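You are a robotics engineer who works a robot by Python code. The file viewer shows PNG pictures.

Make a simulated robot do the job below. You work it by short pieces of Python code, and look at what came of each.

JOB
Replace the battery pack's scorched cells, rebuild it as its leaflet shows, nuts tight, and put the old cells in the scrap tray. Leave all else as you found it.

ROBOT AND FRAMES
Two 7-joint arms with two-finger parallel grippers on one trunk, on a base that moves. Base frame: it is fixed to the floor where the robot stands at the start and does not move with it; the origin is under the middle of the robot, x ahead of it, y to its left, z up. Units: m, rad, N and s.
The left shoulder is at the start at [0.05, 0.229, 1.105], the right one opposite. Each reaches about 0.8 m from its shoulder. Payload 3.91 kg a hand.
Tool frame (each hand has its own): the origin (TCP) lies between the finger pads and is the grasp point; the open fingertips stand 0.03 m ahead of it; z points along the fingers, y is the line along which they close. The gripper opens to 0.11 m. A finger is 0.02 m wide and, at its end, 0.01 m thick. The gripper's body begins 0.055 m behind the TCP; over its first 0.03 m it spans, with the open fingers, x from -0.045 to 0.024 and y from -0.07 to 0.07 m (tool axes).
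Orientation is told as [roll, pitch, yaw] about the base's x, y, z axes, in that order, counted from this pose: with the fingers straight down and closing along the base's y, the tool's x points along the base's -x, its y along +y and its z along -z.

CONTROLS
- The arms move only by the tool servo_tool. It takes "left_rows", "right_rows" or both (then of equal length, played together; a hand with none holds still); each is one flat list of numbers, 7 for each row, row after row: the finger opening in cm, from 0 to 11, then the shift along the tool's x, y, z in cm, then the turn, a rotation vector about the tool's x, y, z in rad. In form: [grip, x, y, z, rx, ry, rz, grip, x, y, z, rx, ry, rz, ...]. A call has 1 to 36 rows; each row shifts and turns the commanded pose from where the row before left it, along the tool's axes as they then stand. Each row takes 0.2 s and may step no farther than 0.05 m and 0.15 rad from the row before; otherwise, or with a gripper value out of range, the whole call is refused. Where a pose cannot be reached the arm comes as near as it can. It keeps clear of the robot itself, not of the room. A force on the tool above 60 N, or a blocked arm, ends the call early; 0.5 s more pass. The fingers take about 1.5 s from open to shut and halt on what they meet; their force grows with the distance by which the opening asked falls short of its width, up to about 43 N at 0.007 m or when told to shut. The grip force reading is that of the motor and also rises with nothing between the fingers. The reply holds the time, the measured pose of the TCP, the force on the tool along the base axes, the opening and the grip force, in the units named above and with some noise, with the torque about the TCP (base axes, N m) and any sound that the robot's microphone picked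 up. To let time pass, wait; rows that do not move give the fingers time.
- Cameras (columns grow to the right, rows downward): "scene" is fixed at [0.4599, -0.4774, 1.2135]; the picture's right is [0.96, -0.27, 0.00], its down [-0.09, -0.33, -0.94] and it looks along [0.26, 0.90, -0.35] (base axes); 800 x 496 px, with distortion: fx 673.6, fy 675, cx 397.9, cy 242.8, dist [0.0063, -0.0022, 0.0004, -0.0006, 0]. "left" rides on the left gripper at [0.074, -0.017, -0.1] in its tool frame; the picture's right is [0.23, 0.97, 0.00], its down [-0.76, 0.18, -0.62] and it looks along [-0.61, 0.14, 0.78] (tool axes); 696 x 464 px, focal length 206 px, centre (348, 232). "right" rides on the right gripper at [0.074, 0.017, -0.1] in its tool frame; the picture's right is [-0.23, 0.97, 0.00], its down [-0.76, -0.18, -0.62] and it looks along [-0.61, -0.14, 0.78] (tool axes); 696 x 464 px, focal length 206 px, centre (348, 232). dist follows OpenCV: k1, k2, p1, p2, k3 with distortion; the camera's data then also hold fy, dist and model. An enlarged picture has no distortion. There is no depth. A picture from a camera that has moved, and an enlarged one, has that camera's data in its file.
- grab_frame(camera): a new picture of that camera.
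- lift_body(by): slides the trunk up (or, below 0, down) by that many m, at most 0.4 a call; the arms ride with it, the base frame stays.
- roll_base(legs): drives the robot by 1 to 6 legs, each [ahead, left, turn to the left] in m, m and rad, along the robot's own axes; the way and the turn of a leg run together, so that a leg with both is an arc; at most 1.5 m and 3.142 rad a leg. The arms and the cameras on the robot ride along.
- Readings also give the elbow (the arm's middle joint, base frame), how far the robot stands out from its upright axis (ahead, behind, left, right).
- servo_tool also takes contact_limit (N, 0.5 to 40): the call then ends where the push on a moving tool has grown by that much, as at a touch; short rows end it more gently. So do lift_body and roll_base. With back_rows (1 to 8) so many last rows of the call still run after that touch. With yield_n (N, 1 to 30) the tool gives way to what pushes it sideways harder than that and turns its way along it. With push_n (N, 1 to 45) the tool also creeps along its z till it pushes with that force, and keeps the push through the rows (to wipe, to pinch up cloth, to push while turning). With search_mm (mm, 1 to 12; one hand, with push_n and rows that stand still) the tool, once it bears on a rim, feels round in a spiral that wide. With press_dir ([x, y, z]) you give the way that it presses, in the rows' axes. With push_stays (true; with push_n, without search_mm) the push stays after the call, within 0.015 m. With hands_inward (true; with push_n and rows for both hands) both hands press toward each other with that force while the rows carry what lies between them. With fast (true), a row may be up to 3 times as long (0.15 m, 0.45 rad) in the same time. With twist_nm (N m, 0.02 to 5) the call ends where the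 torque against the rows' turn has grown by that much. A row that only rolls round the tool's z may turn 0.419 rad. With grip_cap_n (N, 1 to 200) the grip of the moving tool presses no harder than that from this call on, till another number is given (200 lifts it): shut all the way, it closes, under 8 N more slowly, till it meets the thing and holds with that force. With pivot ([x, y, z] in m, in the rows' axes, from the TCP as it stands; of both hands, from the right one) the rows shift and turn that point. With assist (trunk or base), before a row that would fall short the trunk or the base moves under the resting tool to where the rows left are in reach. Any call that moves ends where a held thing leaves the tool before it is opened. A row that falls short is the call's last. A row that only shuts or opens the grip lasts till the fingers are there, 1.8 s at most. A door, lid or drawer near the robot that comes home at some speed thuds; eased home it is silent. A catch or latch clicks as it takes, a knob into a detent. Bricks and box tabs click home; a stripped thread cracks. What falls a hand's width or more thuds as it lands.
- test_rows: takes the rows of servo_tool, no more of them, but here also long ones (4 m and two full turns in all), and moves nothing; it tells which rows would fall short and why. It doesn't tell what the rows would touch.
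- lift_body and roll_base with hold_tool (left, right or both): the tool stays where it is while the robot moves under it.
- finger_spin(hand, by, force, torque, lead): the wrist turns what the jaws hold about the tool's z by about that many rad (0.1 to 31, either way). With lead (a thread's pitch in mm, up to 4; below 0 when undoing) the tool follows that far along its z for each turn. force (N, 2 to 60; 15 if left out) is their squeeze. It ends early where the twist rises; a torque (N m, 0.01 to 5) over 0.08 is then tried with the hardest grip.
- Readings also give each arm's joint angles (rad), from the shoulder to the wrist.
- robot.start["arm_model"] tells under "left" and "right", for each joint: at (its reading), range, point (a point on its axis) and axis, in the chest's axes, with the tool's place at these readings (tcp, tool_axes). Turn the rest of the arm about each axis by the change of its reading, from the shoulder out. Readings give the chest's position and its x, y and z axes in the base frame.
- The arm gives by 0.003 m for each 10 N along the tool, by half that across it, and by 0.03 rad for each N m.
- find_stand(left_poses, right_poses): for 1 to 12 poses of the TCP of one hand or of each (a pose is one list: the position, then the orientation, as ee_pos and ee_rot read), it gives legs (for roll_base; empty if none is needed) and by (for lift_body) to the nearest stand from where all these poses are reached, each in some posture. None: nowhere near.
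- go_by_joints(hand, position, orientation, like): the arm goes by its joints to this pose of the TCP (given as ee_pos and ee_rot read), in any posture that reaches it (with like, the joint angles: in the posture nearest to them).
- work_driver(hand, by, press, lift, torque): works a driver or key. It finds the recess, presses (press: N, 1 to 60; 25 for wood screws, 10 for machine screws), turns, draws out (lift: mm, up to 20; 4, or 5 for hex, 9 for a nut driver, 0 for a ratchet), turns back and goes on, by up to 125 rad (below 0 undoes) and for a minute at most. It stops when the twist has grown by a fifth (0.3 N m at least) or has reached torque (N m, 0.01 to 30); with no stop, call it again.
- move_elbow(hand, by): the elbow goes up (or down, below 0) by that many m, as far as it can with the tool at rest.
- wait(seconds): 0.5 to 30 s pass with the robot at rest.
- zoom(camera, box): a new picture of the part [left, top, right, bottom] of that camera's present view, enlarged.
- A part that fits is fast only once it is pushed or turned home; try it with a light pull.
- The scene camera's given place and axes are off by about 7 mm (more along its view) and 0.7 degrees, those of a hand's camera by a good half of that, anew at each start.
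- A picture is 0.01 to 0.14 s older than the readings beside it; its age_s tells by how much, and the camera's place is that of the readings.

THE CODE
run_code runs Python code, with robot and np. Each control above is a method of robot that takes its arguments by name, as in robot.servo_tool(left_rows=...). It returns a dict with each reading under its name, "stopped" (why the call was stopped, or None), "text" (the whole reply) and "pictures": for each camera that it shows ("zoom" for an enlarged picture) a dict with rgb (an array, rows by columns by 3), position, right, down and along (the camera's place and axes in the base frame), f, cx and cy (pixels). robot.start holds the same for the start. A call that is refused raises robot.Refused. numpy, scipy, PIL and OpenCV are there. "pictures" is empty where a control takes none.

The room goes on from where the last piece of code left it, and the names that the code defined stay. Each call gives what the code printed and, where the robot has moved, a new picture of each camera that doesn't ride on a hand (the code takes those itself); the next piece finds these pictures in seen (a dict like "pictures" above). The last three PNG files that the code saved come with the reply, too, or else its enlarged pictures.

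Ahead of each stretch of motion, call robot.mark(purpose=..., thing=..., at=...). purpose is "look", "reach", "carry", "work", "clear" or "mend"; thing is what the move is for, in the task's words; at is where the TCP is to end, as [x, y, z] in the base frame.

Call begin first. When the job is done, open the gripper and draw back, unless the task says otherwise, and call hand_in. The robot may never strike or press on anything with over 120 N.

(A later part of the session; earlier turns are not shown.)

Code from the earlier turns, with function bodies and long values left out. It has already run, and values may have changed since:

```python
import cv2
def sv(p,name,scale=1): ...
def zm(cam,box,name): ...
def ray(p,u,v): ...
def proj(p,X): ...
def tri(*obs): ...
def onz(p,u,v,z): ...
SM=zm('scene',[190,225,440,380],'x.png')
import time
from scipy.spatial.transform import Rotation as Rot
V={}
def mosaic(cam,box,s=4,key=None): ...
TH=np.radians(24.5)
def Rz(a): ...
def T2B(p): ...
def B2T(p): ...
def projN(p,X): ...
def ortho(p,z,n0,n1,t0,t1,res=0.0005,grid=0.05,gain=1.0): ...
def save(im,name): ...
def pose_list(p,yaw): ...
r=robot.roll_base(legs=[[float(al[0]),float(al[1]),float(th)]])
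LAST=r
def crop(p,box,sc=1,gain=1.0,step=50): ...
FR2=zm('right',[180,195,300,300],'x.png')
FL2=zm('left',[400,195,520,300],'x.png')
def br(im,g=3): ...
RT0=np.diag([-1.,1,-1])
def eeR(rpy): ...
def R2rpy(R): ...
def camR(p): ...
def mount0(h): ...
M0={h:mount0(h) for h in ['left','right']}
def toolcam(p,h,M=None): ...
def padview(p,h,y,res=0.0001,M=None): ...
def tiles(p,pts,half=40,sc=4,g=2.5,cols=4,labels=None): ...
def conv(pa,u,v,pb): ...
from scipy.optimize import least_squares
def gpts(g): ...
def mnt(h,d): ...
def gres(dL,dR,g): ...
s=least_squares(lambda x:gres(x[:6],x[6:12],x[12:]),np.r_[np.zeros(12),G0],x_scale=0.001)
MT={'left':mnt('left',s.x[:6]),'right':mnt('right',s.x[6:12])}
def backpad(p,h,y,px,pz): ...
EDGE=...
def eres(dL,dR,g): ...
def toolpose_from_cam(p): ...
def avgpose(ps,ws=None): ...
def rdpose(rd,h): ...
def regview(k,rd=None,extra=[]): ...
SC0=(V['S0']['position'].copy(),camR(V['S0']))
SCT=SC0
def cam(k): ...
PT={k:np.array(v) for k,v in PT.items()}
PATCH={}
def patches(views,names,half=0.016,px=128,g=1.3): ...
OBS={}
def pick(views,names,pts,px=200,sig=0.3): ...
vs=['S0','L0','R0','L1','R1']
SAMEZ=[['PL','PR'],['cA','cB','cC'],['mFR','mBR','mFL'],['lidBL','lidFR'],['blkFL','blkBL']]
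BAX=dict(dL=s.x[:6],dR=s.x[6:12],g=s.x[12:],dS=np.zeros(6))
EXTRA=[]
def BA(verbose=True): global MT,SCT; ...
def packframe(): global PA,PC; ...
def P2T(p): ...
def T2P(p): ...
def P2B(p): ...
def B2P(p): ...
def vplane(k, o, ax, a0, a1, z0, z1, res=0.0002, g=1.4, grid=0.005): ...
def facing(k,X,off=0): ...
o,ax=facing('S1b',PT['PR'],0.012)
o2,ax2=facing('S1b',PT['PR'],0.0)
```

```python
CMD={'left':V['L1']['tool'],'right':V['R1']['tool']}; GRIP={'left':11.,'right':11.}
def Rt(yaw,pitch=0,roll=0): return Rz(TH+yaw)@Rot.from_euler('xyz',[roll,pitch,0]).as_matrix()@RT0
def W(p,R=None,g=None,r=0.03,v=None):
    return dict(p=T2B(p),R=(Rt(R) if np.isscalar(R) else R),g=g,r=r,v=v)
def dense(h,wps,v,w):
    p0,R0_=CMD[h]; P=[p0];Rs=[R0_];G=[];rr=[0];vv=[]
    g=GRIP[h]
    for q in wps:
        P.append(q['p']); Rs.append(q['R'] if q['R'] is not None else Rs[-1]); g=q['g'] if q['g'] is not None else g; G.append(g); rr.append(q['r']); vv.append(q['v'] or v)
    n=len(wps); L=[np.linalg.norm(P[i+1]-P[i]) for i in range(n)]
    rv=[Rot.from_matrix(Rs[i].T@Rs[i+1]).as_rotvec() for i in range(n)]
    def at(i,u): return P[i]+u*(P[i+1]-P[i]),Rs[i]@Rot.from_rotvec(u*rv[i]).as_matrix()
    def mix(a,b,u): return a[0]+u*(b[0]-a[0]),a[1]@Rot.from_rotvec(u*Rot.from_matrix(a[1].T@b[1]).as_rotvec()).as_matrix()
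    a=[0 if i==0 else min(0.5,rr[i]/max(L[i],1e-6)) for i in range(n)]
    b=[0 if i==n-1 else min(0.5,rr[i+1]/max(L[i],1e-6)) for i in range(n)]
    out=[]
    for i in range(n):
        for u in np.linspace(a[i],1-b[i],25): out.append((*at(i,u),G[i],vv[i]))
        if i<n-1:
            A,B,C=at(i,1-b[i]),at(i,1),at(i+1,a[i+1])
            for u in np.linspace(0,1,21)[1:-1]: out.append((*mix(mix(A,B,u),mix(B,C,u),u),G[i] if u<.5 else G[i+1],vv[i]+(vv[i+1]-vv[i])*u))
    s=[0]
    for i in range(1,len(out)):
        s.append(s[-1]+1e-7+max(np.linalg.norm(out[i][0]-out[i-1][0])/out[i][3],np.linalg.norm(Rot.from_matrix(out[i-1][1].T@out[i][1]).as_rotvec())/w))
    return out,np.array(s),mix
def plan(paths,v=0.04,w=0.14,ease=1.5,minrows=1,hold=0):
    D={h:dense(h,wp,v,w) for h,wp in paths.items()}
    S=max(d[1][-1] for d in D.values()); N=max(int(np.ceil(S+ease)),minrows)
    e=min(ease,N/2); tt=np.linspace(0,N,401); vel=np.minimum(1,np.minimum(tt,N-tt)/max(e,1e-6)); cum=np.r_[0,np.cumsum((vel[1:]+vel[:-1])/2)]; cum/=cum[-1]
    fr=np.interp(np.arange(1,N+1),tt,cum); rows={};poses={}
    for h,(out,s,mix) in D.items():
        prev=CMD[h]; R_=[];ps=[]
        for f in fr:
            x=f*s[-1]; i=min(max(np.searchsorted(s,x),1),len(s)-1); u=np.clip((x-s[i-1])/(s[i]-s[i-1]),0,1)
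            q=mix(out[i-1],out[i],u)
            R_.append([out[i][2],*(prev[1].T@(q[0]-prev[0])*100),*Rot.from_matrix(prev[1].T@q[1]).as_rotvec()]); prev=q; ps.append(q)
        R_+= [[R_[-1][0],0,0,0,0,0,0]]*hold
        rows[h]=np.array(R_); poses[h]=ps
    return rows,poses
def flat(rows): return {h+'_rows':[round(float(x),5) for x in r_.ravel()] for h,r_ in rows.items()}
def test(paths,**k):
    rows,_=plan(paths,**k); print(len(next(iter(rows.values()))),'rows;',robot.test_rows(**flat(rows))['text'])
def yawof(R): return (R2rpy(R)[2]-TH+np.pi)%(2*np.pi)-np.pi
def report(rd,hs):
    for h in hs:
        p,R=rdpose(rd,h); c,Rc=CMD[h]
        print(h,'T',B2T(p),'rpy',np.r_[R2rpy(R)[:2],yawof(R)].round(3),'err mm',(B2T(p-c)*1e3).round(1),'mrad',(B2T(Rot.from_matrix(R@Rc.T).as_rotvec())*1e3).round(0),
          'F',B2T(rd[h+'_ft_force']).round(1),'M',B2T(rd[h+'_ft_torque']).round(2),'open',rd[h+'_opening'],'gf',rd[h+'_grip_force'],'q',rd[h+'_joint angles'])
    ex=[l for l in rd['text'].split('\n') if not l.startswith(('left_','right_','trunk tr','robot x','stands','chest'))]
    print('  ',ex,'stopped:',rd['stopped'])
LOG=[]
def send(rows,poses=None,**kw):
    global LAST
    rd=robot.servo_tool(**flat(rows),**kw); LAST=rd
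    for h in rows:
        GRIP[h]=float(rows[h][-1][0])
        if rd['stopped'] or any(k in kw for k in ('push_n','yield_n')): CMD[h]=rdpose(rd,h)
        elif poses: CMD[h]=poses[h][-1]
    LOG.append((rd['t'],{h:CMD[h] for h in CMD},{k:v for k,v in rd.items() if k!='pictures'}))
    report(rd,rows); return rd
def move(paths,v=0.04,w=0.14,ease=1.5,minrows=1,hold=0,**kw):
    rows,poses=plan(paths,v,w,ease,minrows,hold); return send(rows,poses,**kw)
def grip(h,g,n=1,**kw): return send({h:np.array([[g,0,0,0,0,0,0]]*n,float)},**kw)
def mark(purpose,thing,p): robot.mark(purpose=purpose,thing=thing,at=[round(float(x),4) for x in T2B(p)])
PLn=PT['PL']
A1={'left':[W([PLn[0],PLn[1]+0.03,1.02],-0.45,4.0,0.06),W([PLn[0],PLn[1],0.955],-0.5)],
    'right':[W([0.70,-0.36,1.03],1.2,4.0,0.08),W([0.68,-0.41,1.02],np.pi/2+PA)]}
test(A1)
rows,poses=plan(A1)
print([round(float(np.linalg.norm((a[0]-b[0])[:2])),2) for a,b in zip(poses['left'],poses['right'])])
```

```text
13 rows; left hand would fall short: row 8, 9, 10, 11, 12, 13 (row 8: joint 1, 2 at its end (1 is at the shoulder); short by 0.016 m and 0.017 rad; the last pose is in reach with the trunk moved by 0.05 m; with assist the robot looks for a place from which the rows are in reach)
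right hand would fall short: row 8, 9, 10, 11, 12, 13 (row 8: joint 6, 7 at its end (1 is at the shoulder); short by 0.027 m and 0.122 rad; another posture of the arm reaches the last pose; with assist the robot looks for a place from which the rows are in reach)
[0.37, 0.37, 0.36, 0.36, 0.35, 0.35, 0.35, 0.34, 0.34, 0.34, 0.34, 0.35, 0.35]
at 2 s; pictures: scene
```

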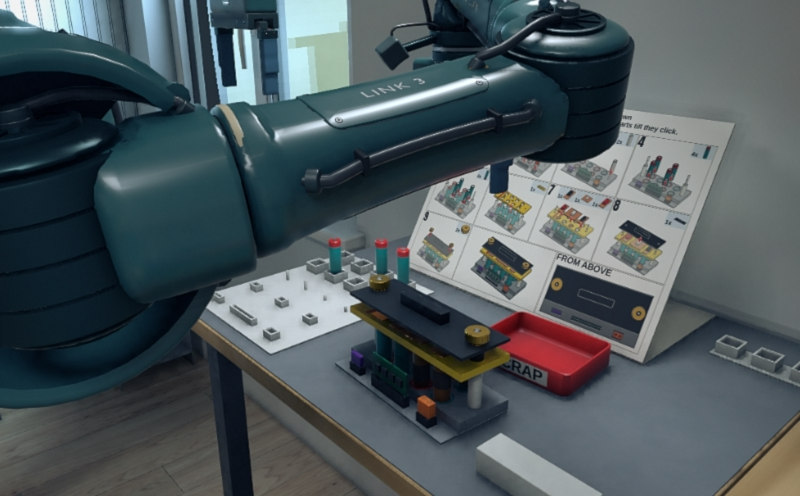

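```python
AM=robot.start['arm_model']
CH=(np.array(r['chest position']),np.array(r['chest axes']).T)
def rotm(a,t):
    K=np.array([[0,-a[2],a[1]],[a[2],0,-a[0]],[-a[1],a[0],0]]); return np.eye(3)+np.sin(t)*K+(1-np.cos(t))*K@K
AMn={h:dict(at=np.array(m['at']),rg=np.array(m['range']),pt=np.array(m['point']),ax=np.array([np.array(a)/np.linalg.norm(a) for a in m['axis']]),tcp=np.array(m['tcp']),R=np.array(m['tool_axes']).T) for h,m in AM.items()}
def fk(h,q,dz=0,ch=None):
    m=AMn[h]; c,Rc=ch or CH; R=Rc.copy(); t=c+np.array([0,0,dz]); pts=[];axs=[]
    for i in range(7):
        pts.append(R@m['pt'][i]+t); axs.append(R@m['ax'][i])
        Ri=rotm(m['ax'][i],q[i]-m['at'][i]); t=t+R@(m['pt'][i]-Ri@m['pt'][i]); R=R@Ri
    return R@m['tcp']+t,R@m['R'],np.array(pts),np.array(axs)
def ik(h,p,R,q0,dz=0,it=60,center=0.0):
    m=AMn[h]; q=np.array(q0,float); lo,hi=m['rg'].T
    for k in range(it):
        x,Rx,pts,axs=fk(h,q,dz); e=np.r_[p-x,0.3*Rot.from_matrix(R@Rx.T).as_rotvec()]
        J=np.vstack([np.cross(axs,x-pts).T,0.3*axs.T]); Ji=J.T@np.linalg.inv(J@J.T+1e-4*np.eye(6))
        dq=Ji@e
        if center and k<it-8:
            g=np.exp(-(q-lo)/0.2)-np.exp(-(hi-q)/0.2); dq+=center*(np.eye(7)-Ji@J)@g
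        elif np.linalg.norm(e)<1e-5: break
        q=np.clip(q+dq*min(1,0.4/max(np.abs(dq).max(),1e-9)),lo,hi)
    x,Rx,pts,axs=fk(h,q,dz); e=np.r_[p-x,0.3*Rot.from_matrix(R@Rx.T).as_rotvec()]
    return q,np.linalg.norm(e),min((q-lo).min(),(hi-q).min()),B2T(pts[3])
for h in ['left','right']:
    x,R_,pts,_=fk(h,r[h+'_joint angles']); print(h,x-CMD[h][0],Rot.from_matrix(R_@CMD[h][1].T).as_rotvec(),pts[3],r[h+'_elbow'])
rng=np.random.default_rng(0)
def sols(h,p,R,dz=0,n=40):
    lo,hi=AMn[h]['rg'].T; out=[]
    for i in range(n):
        q,e,mg,el=ik(h,T2B(p),R,rng.uniform(lo,hi),dz,70,0.5)
        if e<1e-3 and not any(np.abs(q-o[0]).max()<0.35 for o in out): out.append((q,mg,el))
    return sorted(out,key=lambda o:-o[1])
for dz in [0,0.1]:
  for h,p,y in [('left',(0.694,-0.06,0.92),-0.5),('left',(0.683,-0.224,0.92),-0.5),('right',(0.689,-0.142,0.92),1.5),('right',(0.64,-0.34,0.86),1.57)]:
    print(dz,h,p,y)
    for q,mg,el in sols(h,p,Rt(y),dz)[:5]: print('   ',q.round(2),round(mg,2),el.round(2))
```

```text
left [ 0.0004 -0.0006 -0.0003] [-0.0009 -0.0002 -0.0003] [0.2475 0.5343 1.299 ] [0.2463, 0.5338, 1.2969]
right [ 0.0006 -0.0007 -0.0004] [ 0.0011  0.0006 -0.0013] [ 0.703  -0.0603  1.1511] [0.7035, -0.0596, 1.151]
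0 left (0.694, -0.06, 0.92) -0.5
    [ 1.77  0.25 -1.78  1.67 -1.39  1.39 -2.24] 0.62 [0.62 0.23 1.16]
    [ 1.75  0.26 -1.76  1.67  1.73 -1.41  0.9 ] 0.59 [0.62 0.23 1.15]
0 left (0.683, -0.224, 0.92) -0.5
    [ 1.67 -0.27 -1.68  1.12 -1.43  1.49 -2.24] 0.13 [0.61 0.07 1.13]
    [ 1.67 -0.27 -1.68  1.12  1.71 -1.49  0.9 ] 0.13 [0.61 0.07 1.13]
0 right (0.689, -0.142, 0.92) 1.5
    [ 1.77  0.51 -1.8   1.84  1.71 -1.4  -0.21] 0.6 [ 0.59 -0.42  1.16]
    [ 2.11  0.36 -2.21  1.84 -1.14  1.07  2.83] 0.17 [ 0.57 -0.38  1.25]
0 right (0.64, -0.34, 0.86) 1.57
    [ 1.27  1.18 -1.42  2.11  1.41 -1.52 -0.66] 0.4 [ 0.44 -0.56  1.07]
    [ 1.35  1.18 -1.51  2.11 -1.72  1.49  2.49] 0.4 [ 0.44 -0.56  1.08]
    [-0.86  2.25  0.48  2.11 -1.41  0.94  2.48] 0.3 [ 0.47 -0.52  1.22]
    [-0.86  2.25  0.48  2.11  1.72 -0.95 -0.66] 0.29 [ 0.47 -0.52  1.22]
0.1 left (0.694, -0.06, 0.92) -0.5
    [ 1.5   0.24 -1.78  1.62 -1.65  1.35 -2.23] 0.65 [0.63 0.23 1.18]
    [ 1.52  0.24 -1.81  1.62  1.51 -1.32  0.91] 0.64 [0.63 0.22 1.18]
0.1 left (0.683, -0.224, 0.92) -0.5
    [ 1.38 -0.28 -1.66  1.06  1.43 -1.45  0.88] 0.12 [0.61 0.06 1.15]
    [ 1.39 -0.28 -1.67  1.06 -1.7   1.45 -2.26] 0.12 [0.61 0.06 1.15]
0.1 right (0.689, -0.142, 0.92) 1.5
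    [ 1.46  0.5  -1.73  1.8   1.42 -1.38 -0.2 ] 0.63 [ 0.59 -0.42  1.17]
    [ 1.16  0.5  -1.38  1.8  -1.92  1.64  2.87] 0.13 [ 0.57 -0.42  1.1 ]
    [ 1.61  0.47 -1.92  1.8  -1.61  1.24  2.95] 0.05 [ 0.6  -0.41  1.21]
0.1 right (0.64, -0.34, 0.86) 1.57
    [ 0.79  1.08 -1.17  1.99  1.14 -1.44 -0.72] 0.52 [ 0.43 -0.55  1.1 ]
    [ 1.27  1.11 -1.74  1.99  1.25 -1.23 -0.64] 0.52 [ 0.46 -0.55  1.16]
    [ 0.79  1.08 -1.16  1.99 -2.01  1.44  2.42] 0.52 [ 0.43 -0.55  1.1 ]
    [ 1.22  1.11 -1.69  1.99 -1.9   1.25  2.5 ] 0.51 [ 0.45 -0.55  1.15]
    [-1.13  2.42  0.38  1.99  1.56 -0.64 -0.52] 0.02 [ 0.53 -0.49  1.29]
at 2 s; pictures: none, as the robot has not moved
```

```python
PRn=PT['PR']
A1={'right':[W([PRn[0]+0.01,PRn[1]+0.012,1.0],-0.55,4.0,0.04),W([PRn[0],PRn[1],0.95],-0.7)]}
rows,poses=plan(A1); tx=robot.test_rows(**flat(rows))['text']; print(tx)
if 'short' not in tx:
    mark('reach','right nut',[PRn[0],PRn[1],0.95])
    rd=move(A1)
```

```text
every row is in reach
right T [ 0.6829 -0.2241  0.9505] rpy [ 0.    -0.001 -0.703] err mm [-0.2 -0.1  0.5] mrad [-1. -1. -3.] F [ 0.3  1.  -0.9] M [-0.    0.01  0.01] open 0.0396 gf 0.0 q [1.595, 0.778, -1.482, 1.953, -1.515, 1.663, -1.281]
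   ['t: 4.1', "right joints allow a turn about the tool's z of: [4.189, -1.571]"] stopped: None
at 4 s; pictures: scene
```

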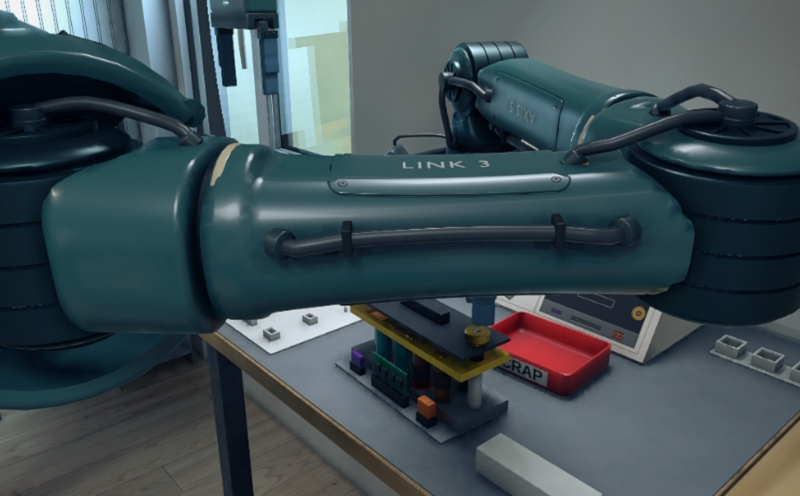

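```python
def fkpose(rd,h):
    x,R_,_,_=fk(h,rd[h+'_joint angles'],0,(np.array(rd['chest position']),np.array(rd['chest axes']).T)); 
    U,_,Vt=np.linalg.svd(R_); return x,U@Vt
def shot(h,key,box=(150,40,600,300),s=4):
    mosaic(h,list(box),s,key); regview(key,LAST,[fkpose(LAST,h)])
    t,R_=V[key]['tool0']; c,Rc=CMD[h]
    print(key,'tool',B2T(t),'vs cmd mm',(B2T(t-c)*1e3).round(1),'mrad',(B2T(Rot.from_matrix(R_@Rc.T).as_rotvec())*1e3).round(1))
    return V[key]
def show(k,name,wmax=1200,g=1.2):
    im=V[k]['rgb']; sc=min(1,wmax/im.shape[1]); im=cv2.resize(im,None,fx=sc,fy=sc,interpolation=cv2.INTER_AREA); save((255*(im/255.)**(1/g)).astype(np.uint8),name)
shot('right','R2',(100,0,696,300))
show('R2','a.png')
PT['lidBR']=P2T([0.033,-0.096,0.885])
nm=['PL','PR','lidBL','lidFR','lidBR','blkFL']
save(patches(['S1b','R1','R2'],nm,0.012,200),'b.png')
```

```text
R2 tool [ 0.6826 -0.2242  0.9505] vs cmd mm [-0.5 -0.2  0.5] mrad [ 0.1  0.4 -0.8]
at 4 s; pictures: a.png, b.png
```

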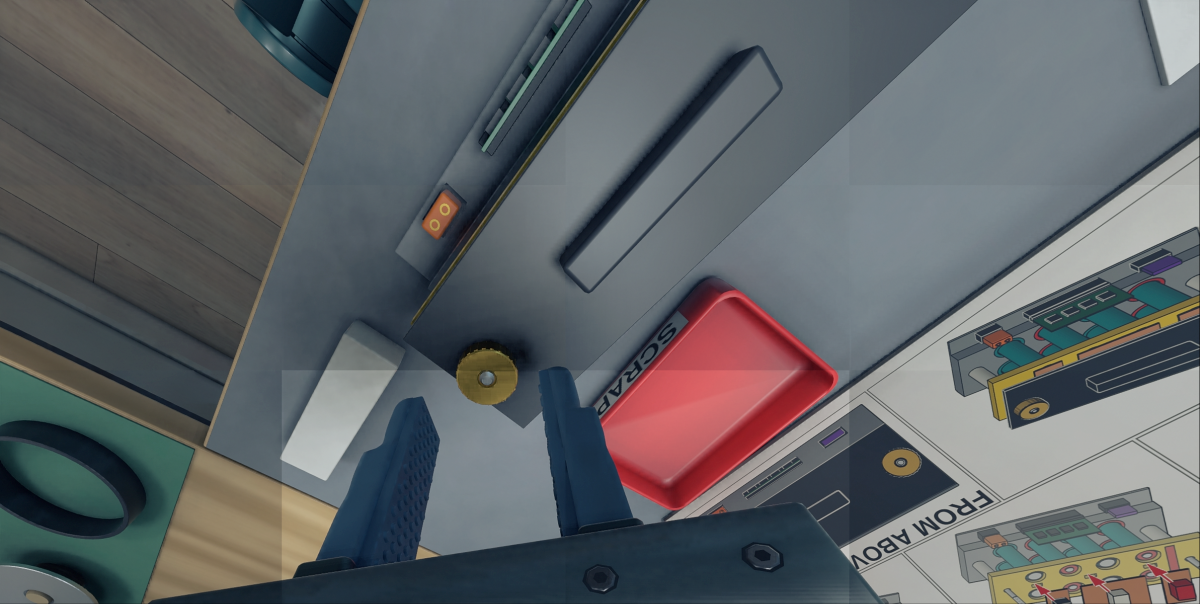

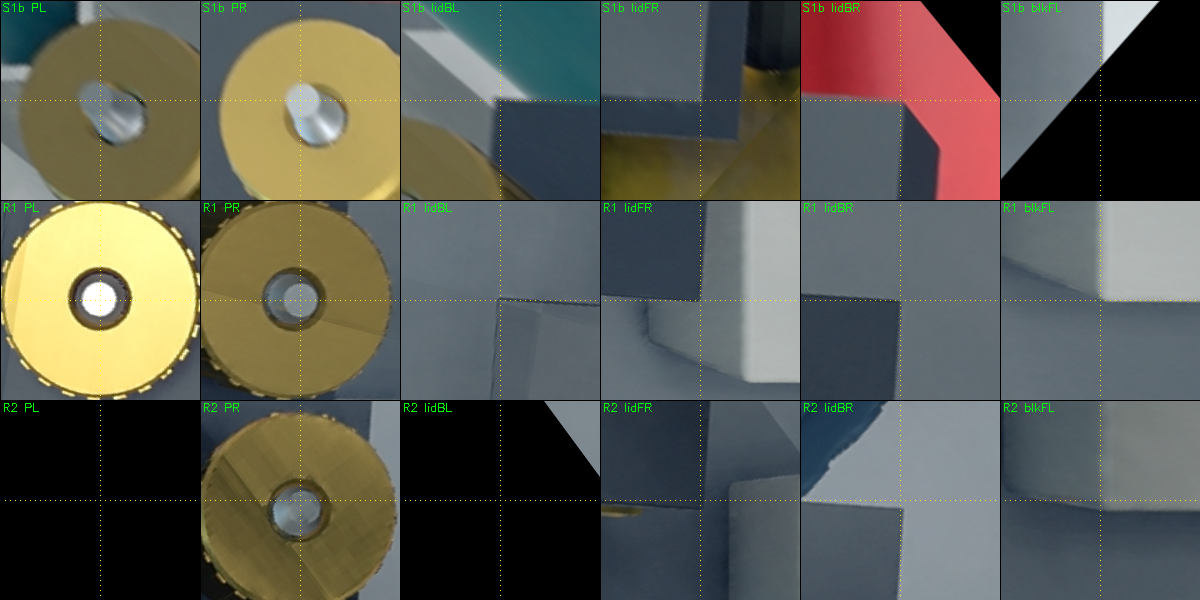

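```python
vs=['S1b','R1','R2']
pick(vs,nm,[(95,98),(302,100),(496,98),(701,101),(904,101),(99,299),(301,299),(498,298),(700,301),(899,301),(1103,300),(704,508),(904,508),(1104,509)],sig=0.2)
for k in [k for k in OBS if k[0]=='S0' and ('S1b',k[1]) in OBS]: del OBS[k]
PT['NR']=PT['PR']-np.array([0,0,0.002]); PT['NL']=PT['PL']-np.array([0,0,0.002])
for k in vs: PATCH[(k,'NR')]=PATCH[(k,'PR')]; PATCH[(k,'NL')]=PATCH[(k,'PL')]
pick(vs,['NL','NR'],[(315,115),(294,299),(298,510),(115,113),(99,298)],sig=0.2)
SAMEZ+=[['NL','NR']]; SAMEZ[3].append('lidBR')
BA(2); packframe(); print(PC,np.degrees(PA))
print(B2T(V['R2']['tool'][0]),B2T(CMD['right'][0]))
```

```text
cost 20.7 n 157
dL [ 2.609  -6.2459 -5.7106 -0.9374 -3.8712  2.2123] sd [0.6506 0.2599 1.8201 0.7523 1.4653 0.9078]
dR [-2.1466  5.2433  2.5606  5.9036  2.735   3.5649] sd [0.6147 0.232  1.7966 0.6508 1.482  0.8435]
g [ 23.3922 -62.8598  24.9739  45.507    9.6424  30.4766   0.3311]
dS [ 13.6179  12.7591  -6.3671   3.254    7.0786 -12.1956]
L0 [ 0.3 -0.1 -0.4 -0.4  0.1  0.3]
L1 [ 0.4  0.4  0.2  0.3 -0.6  0.4]
R0 [-0.4 -0.2  0.1 -0.8  0.7  0.1]
R1 [-0.8 -0.4  0.2  0.2  0.5 -0. ]
R2 [ 0.3  0.2 -0.1  0.1 -0.2  0.1]
NL [ 0.6935 -0.06    0.8988] [0.7 0.5 2. ]
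NR [ 0.6822 -0.2238  0.8987] [0.7 0.6 2. ]
PL [ 0.6934 -0.0601  0.9001] [0.7 0.4 2. ]
PR [ 0.6823 -0.2239  0.9   ] [0.7 0.6 2. ]
blkBL [ 0.6561 -0.2808  0.8234] [0.7 0.7 2. ]
blkFL [ 0.6229 -0.2806  0.8234] [0.6 0.7 2. ]
cA [0.8356 0.0597 0.8656] [0.9 0.5 2. ]
cB [0.8358 0.1088 0.8656] [1.  0.5 2. ]
cC [0.7858 0.158  0.8656] [0.9 0.5 2. ]
lidBL [ 0.7271 -0.0485  0.8856] [0.7 0.5 2. ]
lidBR [ 0.7141 -0.24    0.8855] [0.7 0.6 2. ]
lidFR [ 0.6485 -0.2356  0.8856] [0.6 0.6 2. ]
mBR [0.8662 0.0265 0.8005] [1.  0.5 2.1]
mFL [0.5927 0.2393 0.8005] [0.8 0.7 2.1]
mFR [0.5922 0.0272 0.8004] [0.7 0.5 2.1]
[ 0.6878 -0.142   0.    ] -3.868462237158289
[ 0.6829 -0.2241  0.9504] [ 0.683 -0.224  0.95 ]
at 4 s; pictures: none, as the robot has not moved
```

```python
def sync(k): CMD[V[k]['cam']]=V[k]['tool']
sync('R2')
N=PT['NR']; tg=[N[0],N[1],0.9195]
mark('reach','right nut',tg)
rd=move({'right':[W(tg,-0.7,3.4)]},v=0.02)
rd=grip('right',0.0)
mark('work','right nut',tg)
rd=move({'right':[W(tg,-0.7+0.25)]},w=0.08,twist_nm=0.5)
shot('right','R3',(150,0,500,260))
show('R3','a.png')
save(patches(['R2','R3'],['NR','lidFR','lidBR','blkFL'],0.016,200),'b.png')
```

```text
right T [ 0.6831 -0.2229  0.9202] rpy [ 0.    -0.001 -0.701] err mm [0.8 0.9 0.7] mrad [-1. -1. -1.] F [-0.5  0.1  1.6] M [-0.01 -0.   -0.02] open 0.0336 gf 0.0 q [1.552, 0.778, -1.534, 1.958, -1.574, 1.599, -1.279]
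   ['t: 5.2', "right joints allow a turn about the tool's z of: [4.189, -1.571]"] stopped: None
right T [ 0.682  -0.2234  0.9185] rpy [-0.002 -0.003 -0.703] err mm [-0.3  0.4 -1. ] mrad [-3. -1. -3.] F [-1.3 -2.3  0.3] M [-0.09  0.05  0.01] open 0.0227 gf 43.3 q [1.552, 0.78, -1.534, 1.96, -1.574, 1.6, -1.279]
   ['t: 5.8', "right joints allow a turn about the tool's z of: [4.189, -1.571]"] stopped: None
right T [ 0.6821 -0.2233  0.9185] rpy [-0.001  0.    -0.451] err mm [-0.1  0.5 -1. ] mrad [-1.  0. -1.] F [0.5 0.6 0.9] M [-0.    0.01 -0.03] open 0.0227 gf 42.7 q [1.548, 0.78, -1.529, 1.96, -1.578, 1.602, -1.529]
   ['t: 7.2', "right joints allow a turn about the tool's z of: [4.538, -1.396]"] stopped: None
R3 tool [ 0.6826 -0.2237  0.919 ] vs cmd mm [ 0.4  0.2 -0.5] mrad [-1.2 -0.2 -0.9]
at 7 s; pictures: scene, a.png, b.png
```

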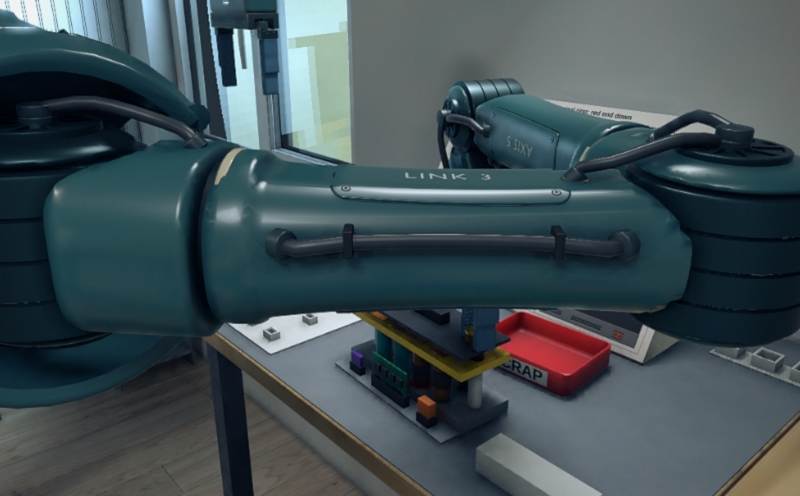

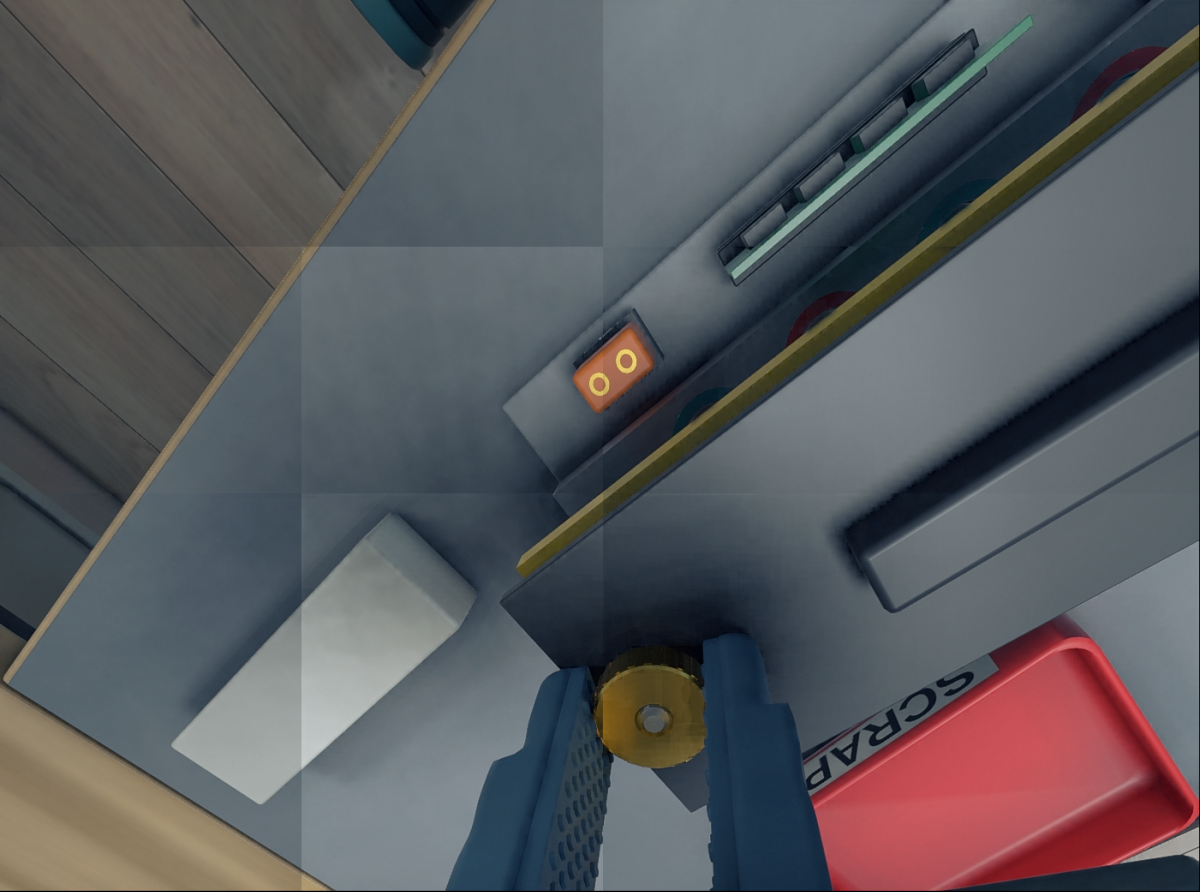

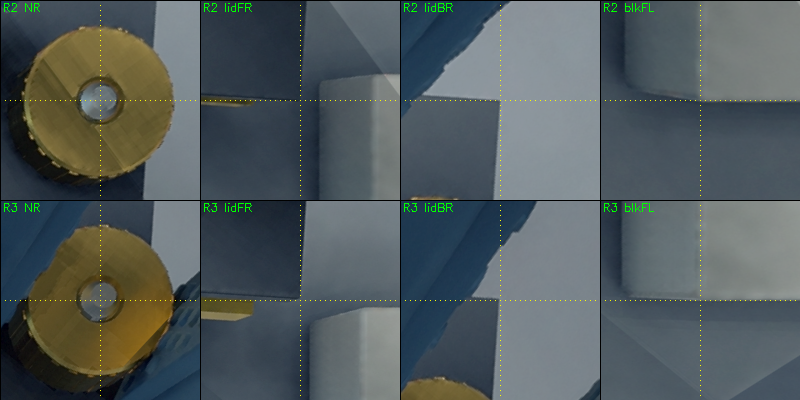

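```python
def spin(h,**k):
    global LAST
    rd=robot.finger_spin(hand=h,**k); LAST=rd
    CMD[h]=avgpose([rdpose(rd,h),fkpose(rd,h)]); GRIP[h]=rd[h+'_opening']*100
    LOG.append((rd['t'],{h:CMD[h] for h in CMD},{k:v for k,v in rd.items() if k!='pictures'}))
    report(rd,[h]); return rd
rd=spin('right',by=-6.28,lead=-1.2,force=20)
shot('right','R4',(250,120,450,260),6)
show('R4','a.png')
save(patches(['R3','R4'],['NR','lidFR','lidBR'],0.016,300),'b.png')
```

```text
right T [ 0.6826 -0.2228  0.9199] rpy [-0.007  0.004 -0.449] err mm [-0.   0.9 -0.2] mrad [1. 0. 0.] F [-0.7  0.4 -0.2] M [-0.01 -0.02  0.01] open 0.036 gf 0.1 q [1.4, 0.763, -1.346, 1.957, -1.642, 1.723, -1.536]
   ['t: 35.8', 'fingers rolled: -6.283', 'strokes: 3'] stopped: None
R4 tool [ 0.6823 -0.2241  0.9201] vs cmd mm [-0.3 -0.4 -0.1] mrad [0.3 0.1 0.7]
at 36 s; pictures: scene, a.png, b.png
```

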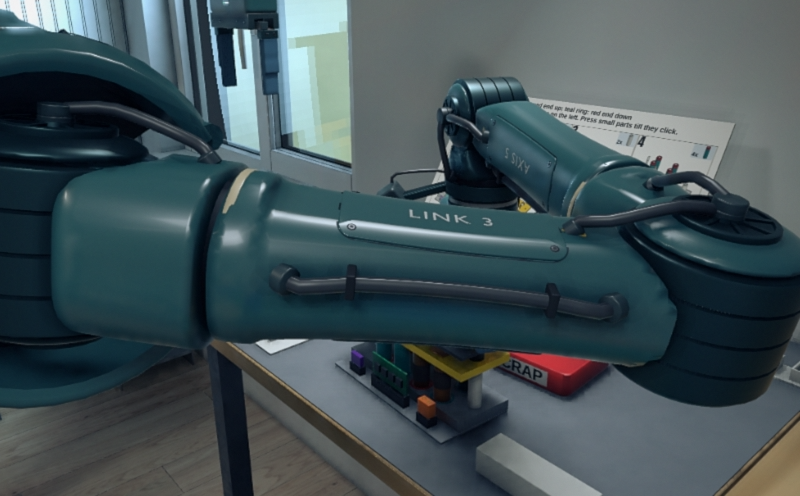

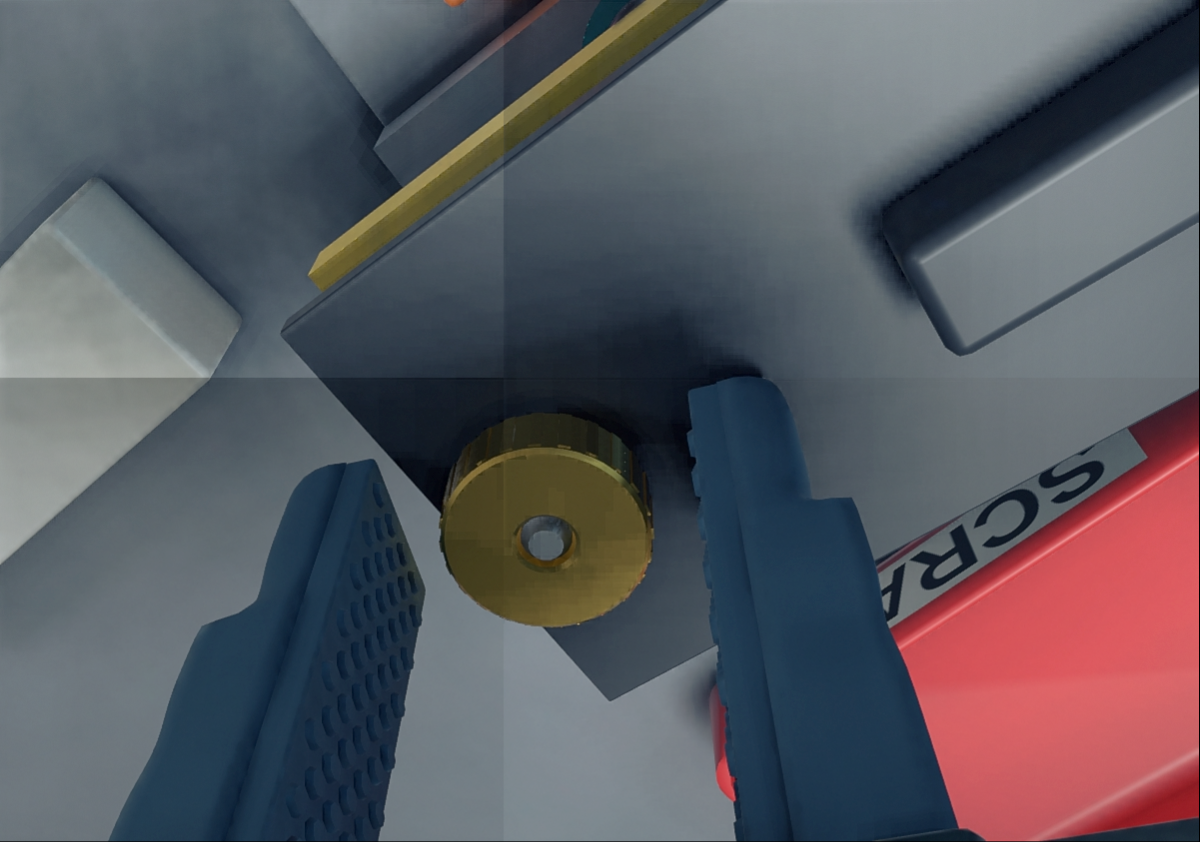

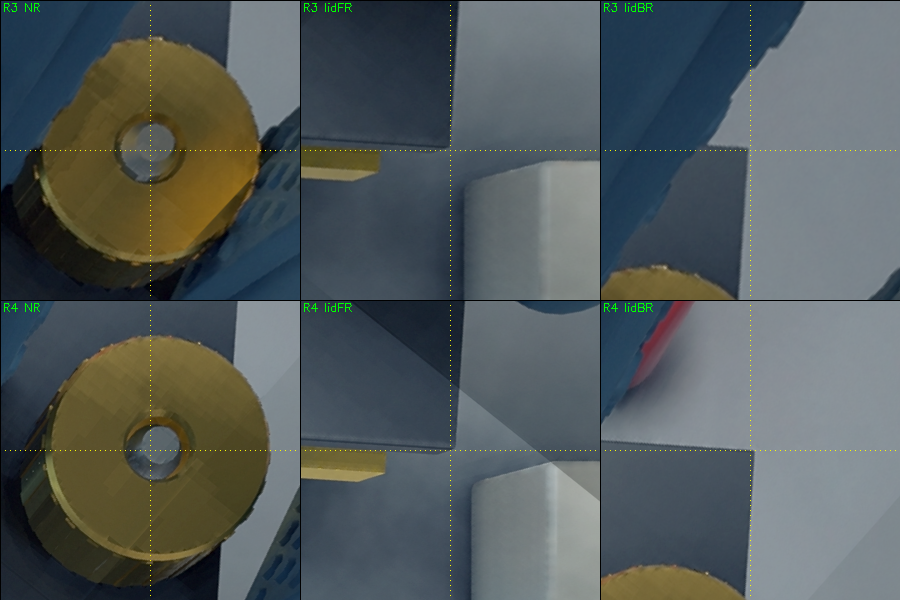

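```python
t0=time.time()
rd=spin('right',by=-31,lead=-1.0,force=20)
print(time.time()-t0)
shot('right','R5',(250,120,450,260),6)
show('R5','a.png',800)
```

```text
right T [ 0.6823 -0.2238  0.9224] rpy [-0.001  0.004  0.598] err mm [ 0.5 -0.6 -1. ] mrad [-1.  0.  0.] F [-0.4  1.1  0.7] M [0.02 0.   0.  ] open 0.0358 gf 0.1 q [1.354, 0.75, -1.269, 1.958, -1.66, 1.773, -2.583]
   ['t: 103.2', 'fingers rolled: -16.755', 'strokes: 6'] stopped: None
116.26324033737183
R5 tool [ 0.682  -0.2234  0.9238] vs cmd mm [ 0.1 -0.1  0.4] mrad [-0.2  0.3  1. ]
at 103 s; pictures: scene, a.png
```

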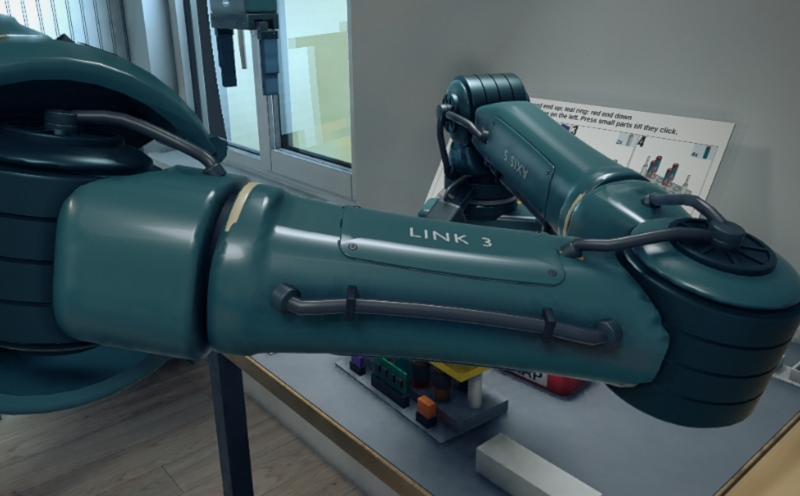

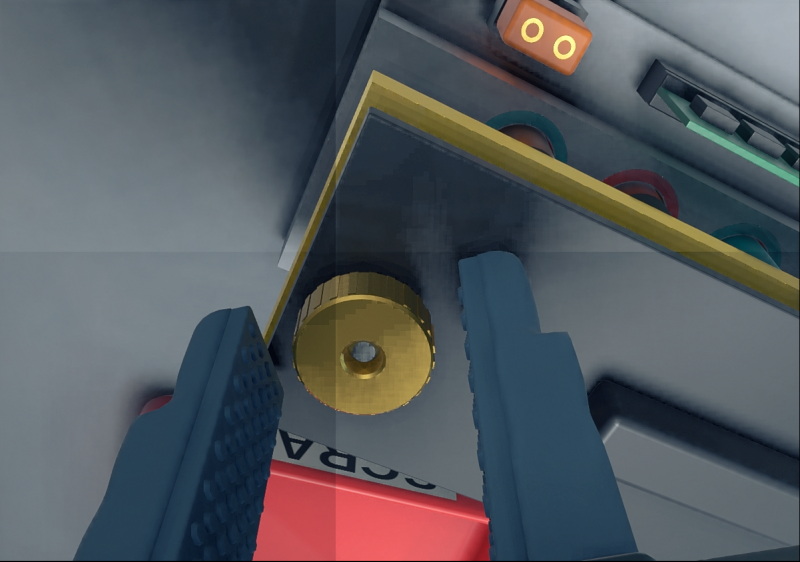

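```python
print(rd['text'][-300:])
rd=spin('right',by=-31,lead=-1.0,force=20)
shot('right','R6',(250,120,450,260),6)
show('R6','a.png',800)
```

```text
-0.2142, 1.0562]
trunk travel left (down, up): [-0.323, 0.18]
robot x, y, heading: [0.2695, 0.0641, 0.409]
stands out: [0.493, 0.295, 0.512, 0.492]
chest position: [0.265, 0.0633, 1.1024]
chest axes: [[0.9175, 0.3978, 0.0], [-0.3978, 0.9175, 0.0], [0.0, 0.0, 1.0]]
fingers rolled: -16.755
strokes: 6
right T [ 0.682  -0.2246  0.9285] rpy [0.001 0.006 0.598] err mm [ 0.1 -0.3 -0.3] mrad [-0.  1. -1.] F [ 0.6 -0.6  0.2] M [-0.02 -0.    0.  ] open 0.0227 gf 20.7 q [1.415, 0.761, -1.316, 1.958, -1.618, 1.752, -2.581]
   ['t: 118.6', 'fingers rolled: -3.142', 'strokes: 2', 'stopped: it has come off its thread and is still held'] stopped: it has come off its thread and is still held
R6 tool [ 0.6819 -0.2243  0.9288] vs cmd mm [ 0.   0.1 -0. ] mrad [-0.4  0.4 -0.1]
at 119 s; pictures: scene, a.png
```

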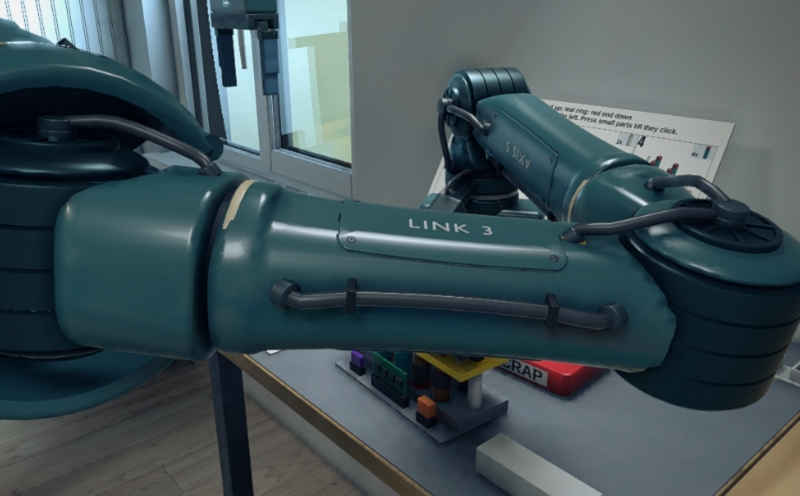

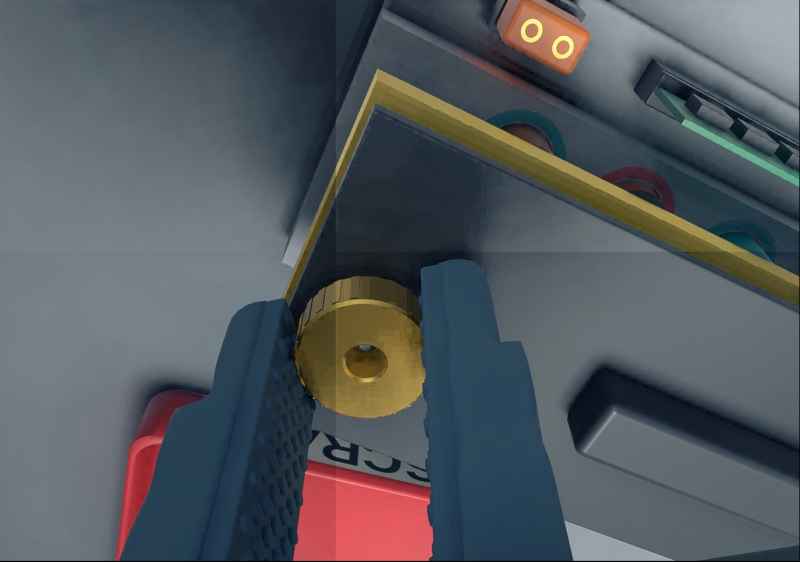

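```python
GRIP['right']=0.0
save(ortho(cam('S0'),0.7985,0.58,1.02,-0.48,-0.1,0.0005,grid=0.02,gain=1.4),'a.png')
def toolplane(k,z,half=0.02,px=300,g=1.3,cx=0,cy=0):
    q=toolcam(V[k],V[k]['cam']); res=2*half/px
    a=(np.arange(px)-px/2)*res
    Y,X=np.meshgrid(a+cy,-a+cx)
    uv=projN(q,np.stack([X,Y,np.full_like(X,z)],-1)).astype(np.float32)
    im=cv2.remap(q['rgb'],uv[...,0]-.5,uv[...,1]-.5,cv2.INTER_CUBIC); im=(255*(im/255.)**(1/g)).astype(np.uint8)
    im[px//2,::5]=(255,255,0); im[::5,px//2]=(255,255,0); im[0]=0; im[:,0]=0
    cv2.putText(im,f'{k} z={z:.4f} up=+x right=+y',(2,11),0,0.38,(0,255,0),1)
    return im
save(np.hstack([toolplane(k,0.0203,0.015) for k in ['R3','R4','R5','R6']]),'b.png')
nm=['NR','lidFR','lidBR','blkFL','blkBL']
save(patches(['R3','R4','R5','R6'],nm,0.012,200),'c.png')
```

```text
at 119 s; pictures: a.png, b.png, c.png
```

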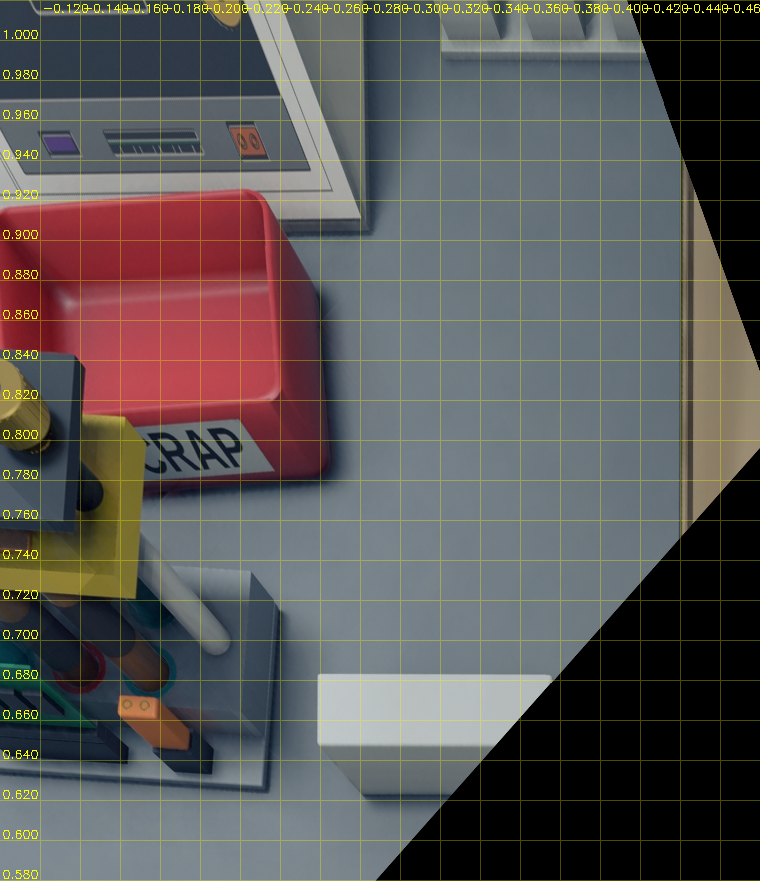

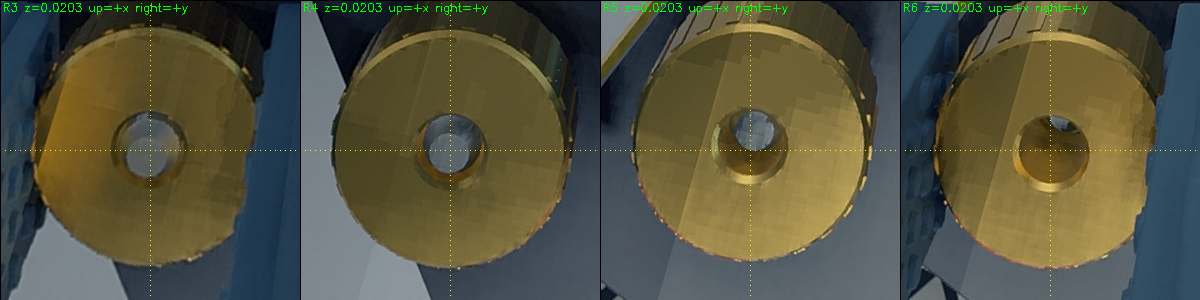

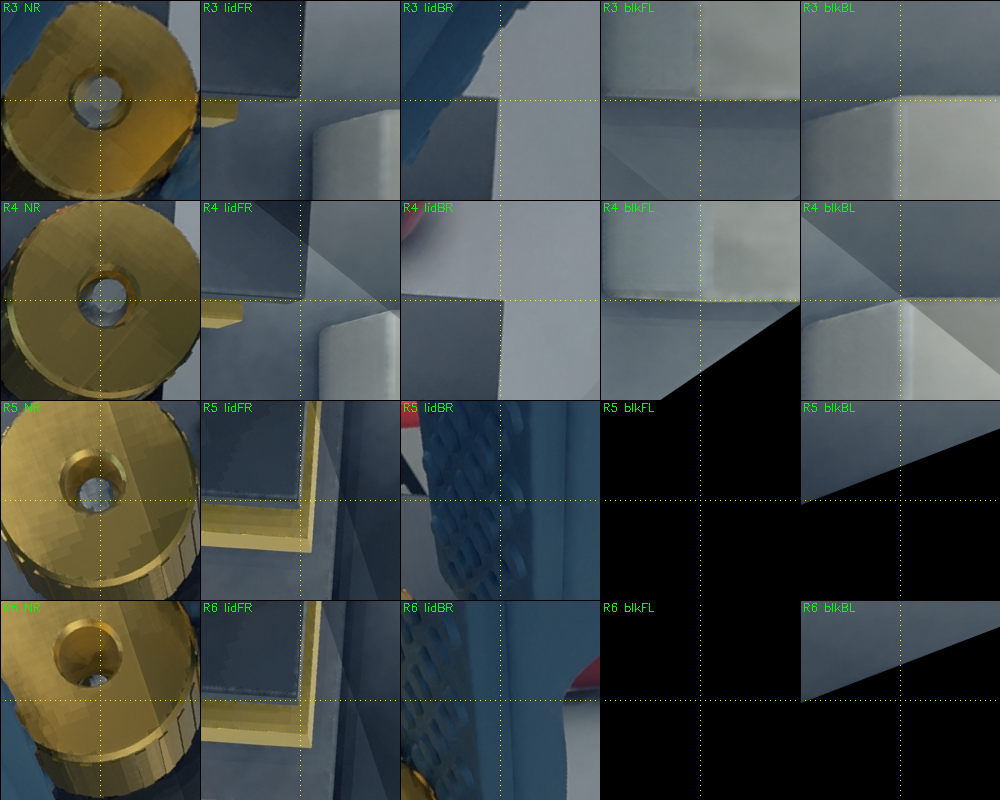

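```python
sync('R6')
c=B2T(CMD['right'][0]); NUTR=np.array([0.705,-0.405,0.832])
P1={'right':[W([c[0],c[1],0.965],0.6,0.0,0.02),W([0.70,-0.385,0.945],-0.1,None,0.05),W([NUTR[0],NUTR[1],0.87],-0.3,None,0.02),W(NUTR+[0,0,0.005],-0.3,v=0.025)]}
rows,poses=plan(P1); tx=robot.test_rows(**flat(rows))['text']; print(tx)
print([B2T(p).round(3).tolist() for p,_ in poses['right']])
if 'short' not in tx:
    mark('carry','right nut',NUTR)
    rd=move(P1)
    rd=move({'right':[W(NUTR-[0,0,0.004],-0.3)]},v=0.002,ease=0.5,contact_limit=3)
```

```text
every row is in reach
[[0.682, -0.224, 0.941], [0.684, -0.24, 0.963], [0.687, -0.269, 0.959], [0.69, -0.299, 0.956], [0.694, -0.328, 0.952], [0.697, -0.357, 0.946], [0.7, -0.382, 0.931], [0.703, -0.397, 0.899], [0.705, -0.404, 0.867], [0.705, -0.405, 0.845], [0.705, -0.405, 0.837]]
right T [ 0.7061 -0.4043  0.839 ] rpy [-0.004 -0.002 -0.295] err mm [1.1 0.7 2. ] mrad [-4. -1.  5.] F [-0.5  1.  -0.8] M [0.   0.01 0.02] open 0.0226 gf 41.5 q [1.183, 1.131, -1.323, 1.768, -1.754, 1.503, -2.244]
   ['t: 121.2', "right joints allow a turn about the tool's z of: [5.236, -0.698]"] stopped: None
right T [ 0.7058 -0.4034  0.8335] rpy [-0.005 -0.002 -0.304] err mm [0. 0. 0.] mrad [0. 0. 0.] F [-0.8 -0.1  0.1] M [-0.    0.01  0.01] open 0.0226 gf 41.9 q [1.171, 1.133, -1.325, 1.766, -1.761, 1.489, -2.236]
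   ['t: 122.9', "right joints allow a turn about the tool's z of: [5.236, -0.698]", "stopped in row 6 (right hand): the force on the tool changed by as much as was asked; the commanded pose now lies on the row's line, as far along as the tool got"] stopped: stopped in row 6 (right hand): the force on the tool changed by as much as was asked; the commanded pose now lies on the row's line, as far along as the tool got
at 123 s; pictures: scene
```

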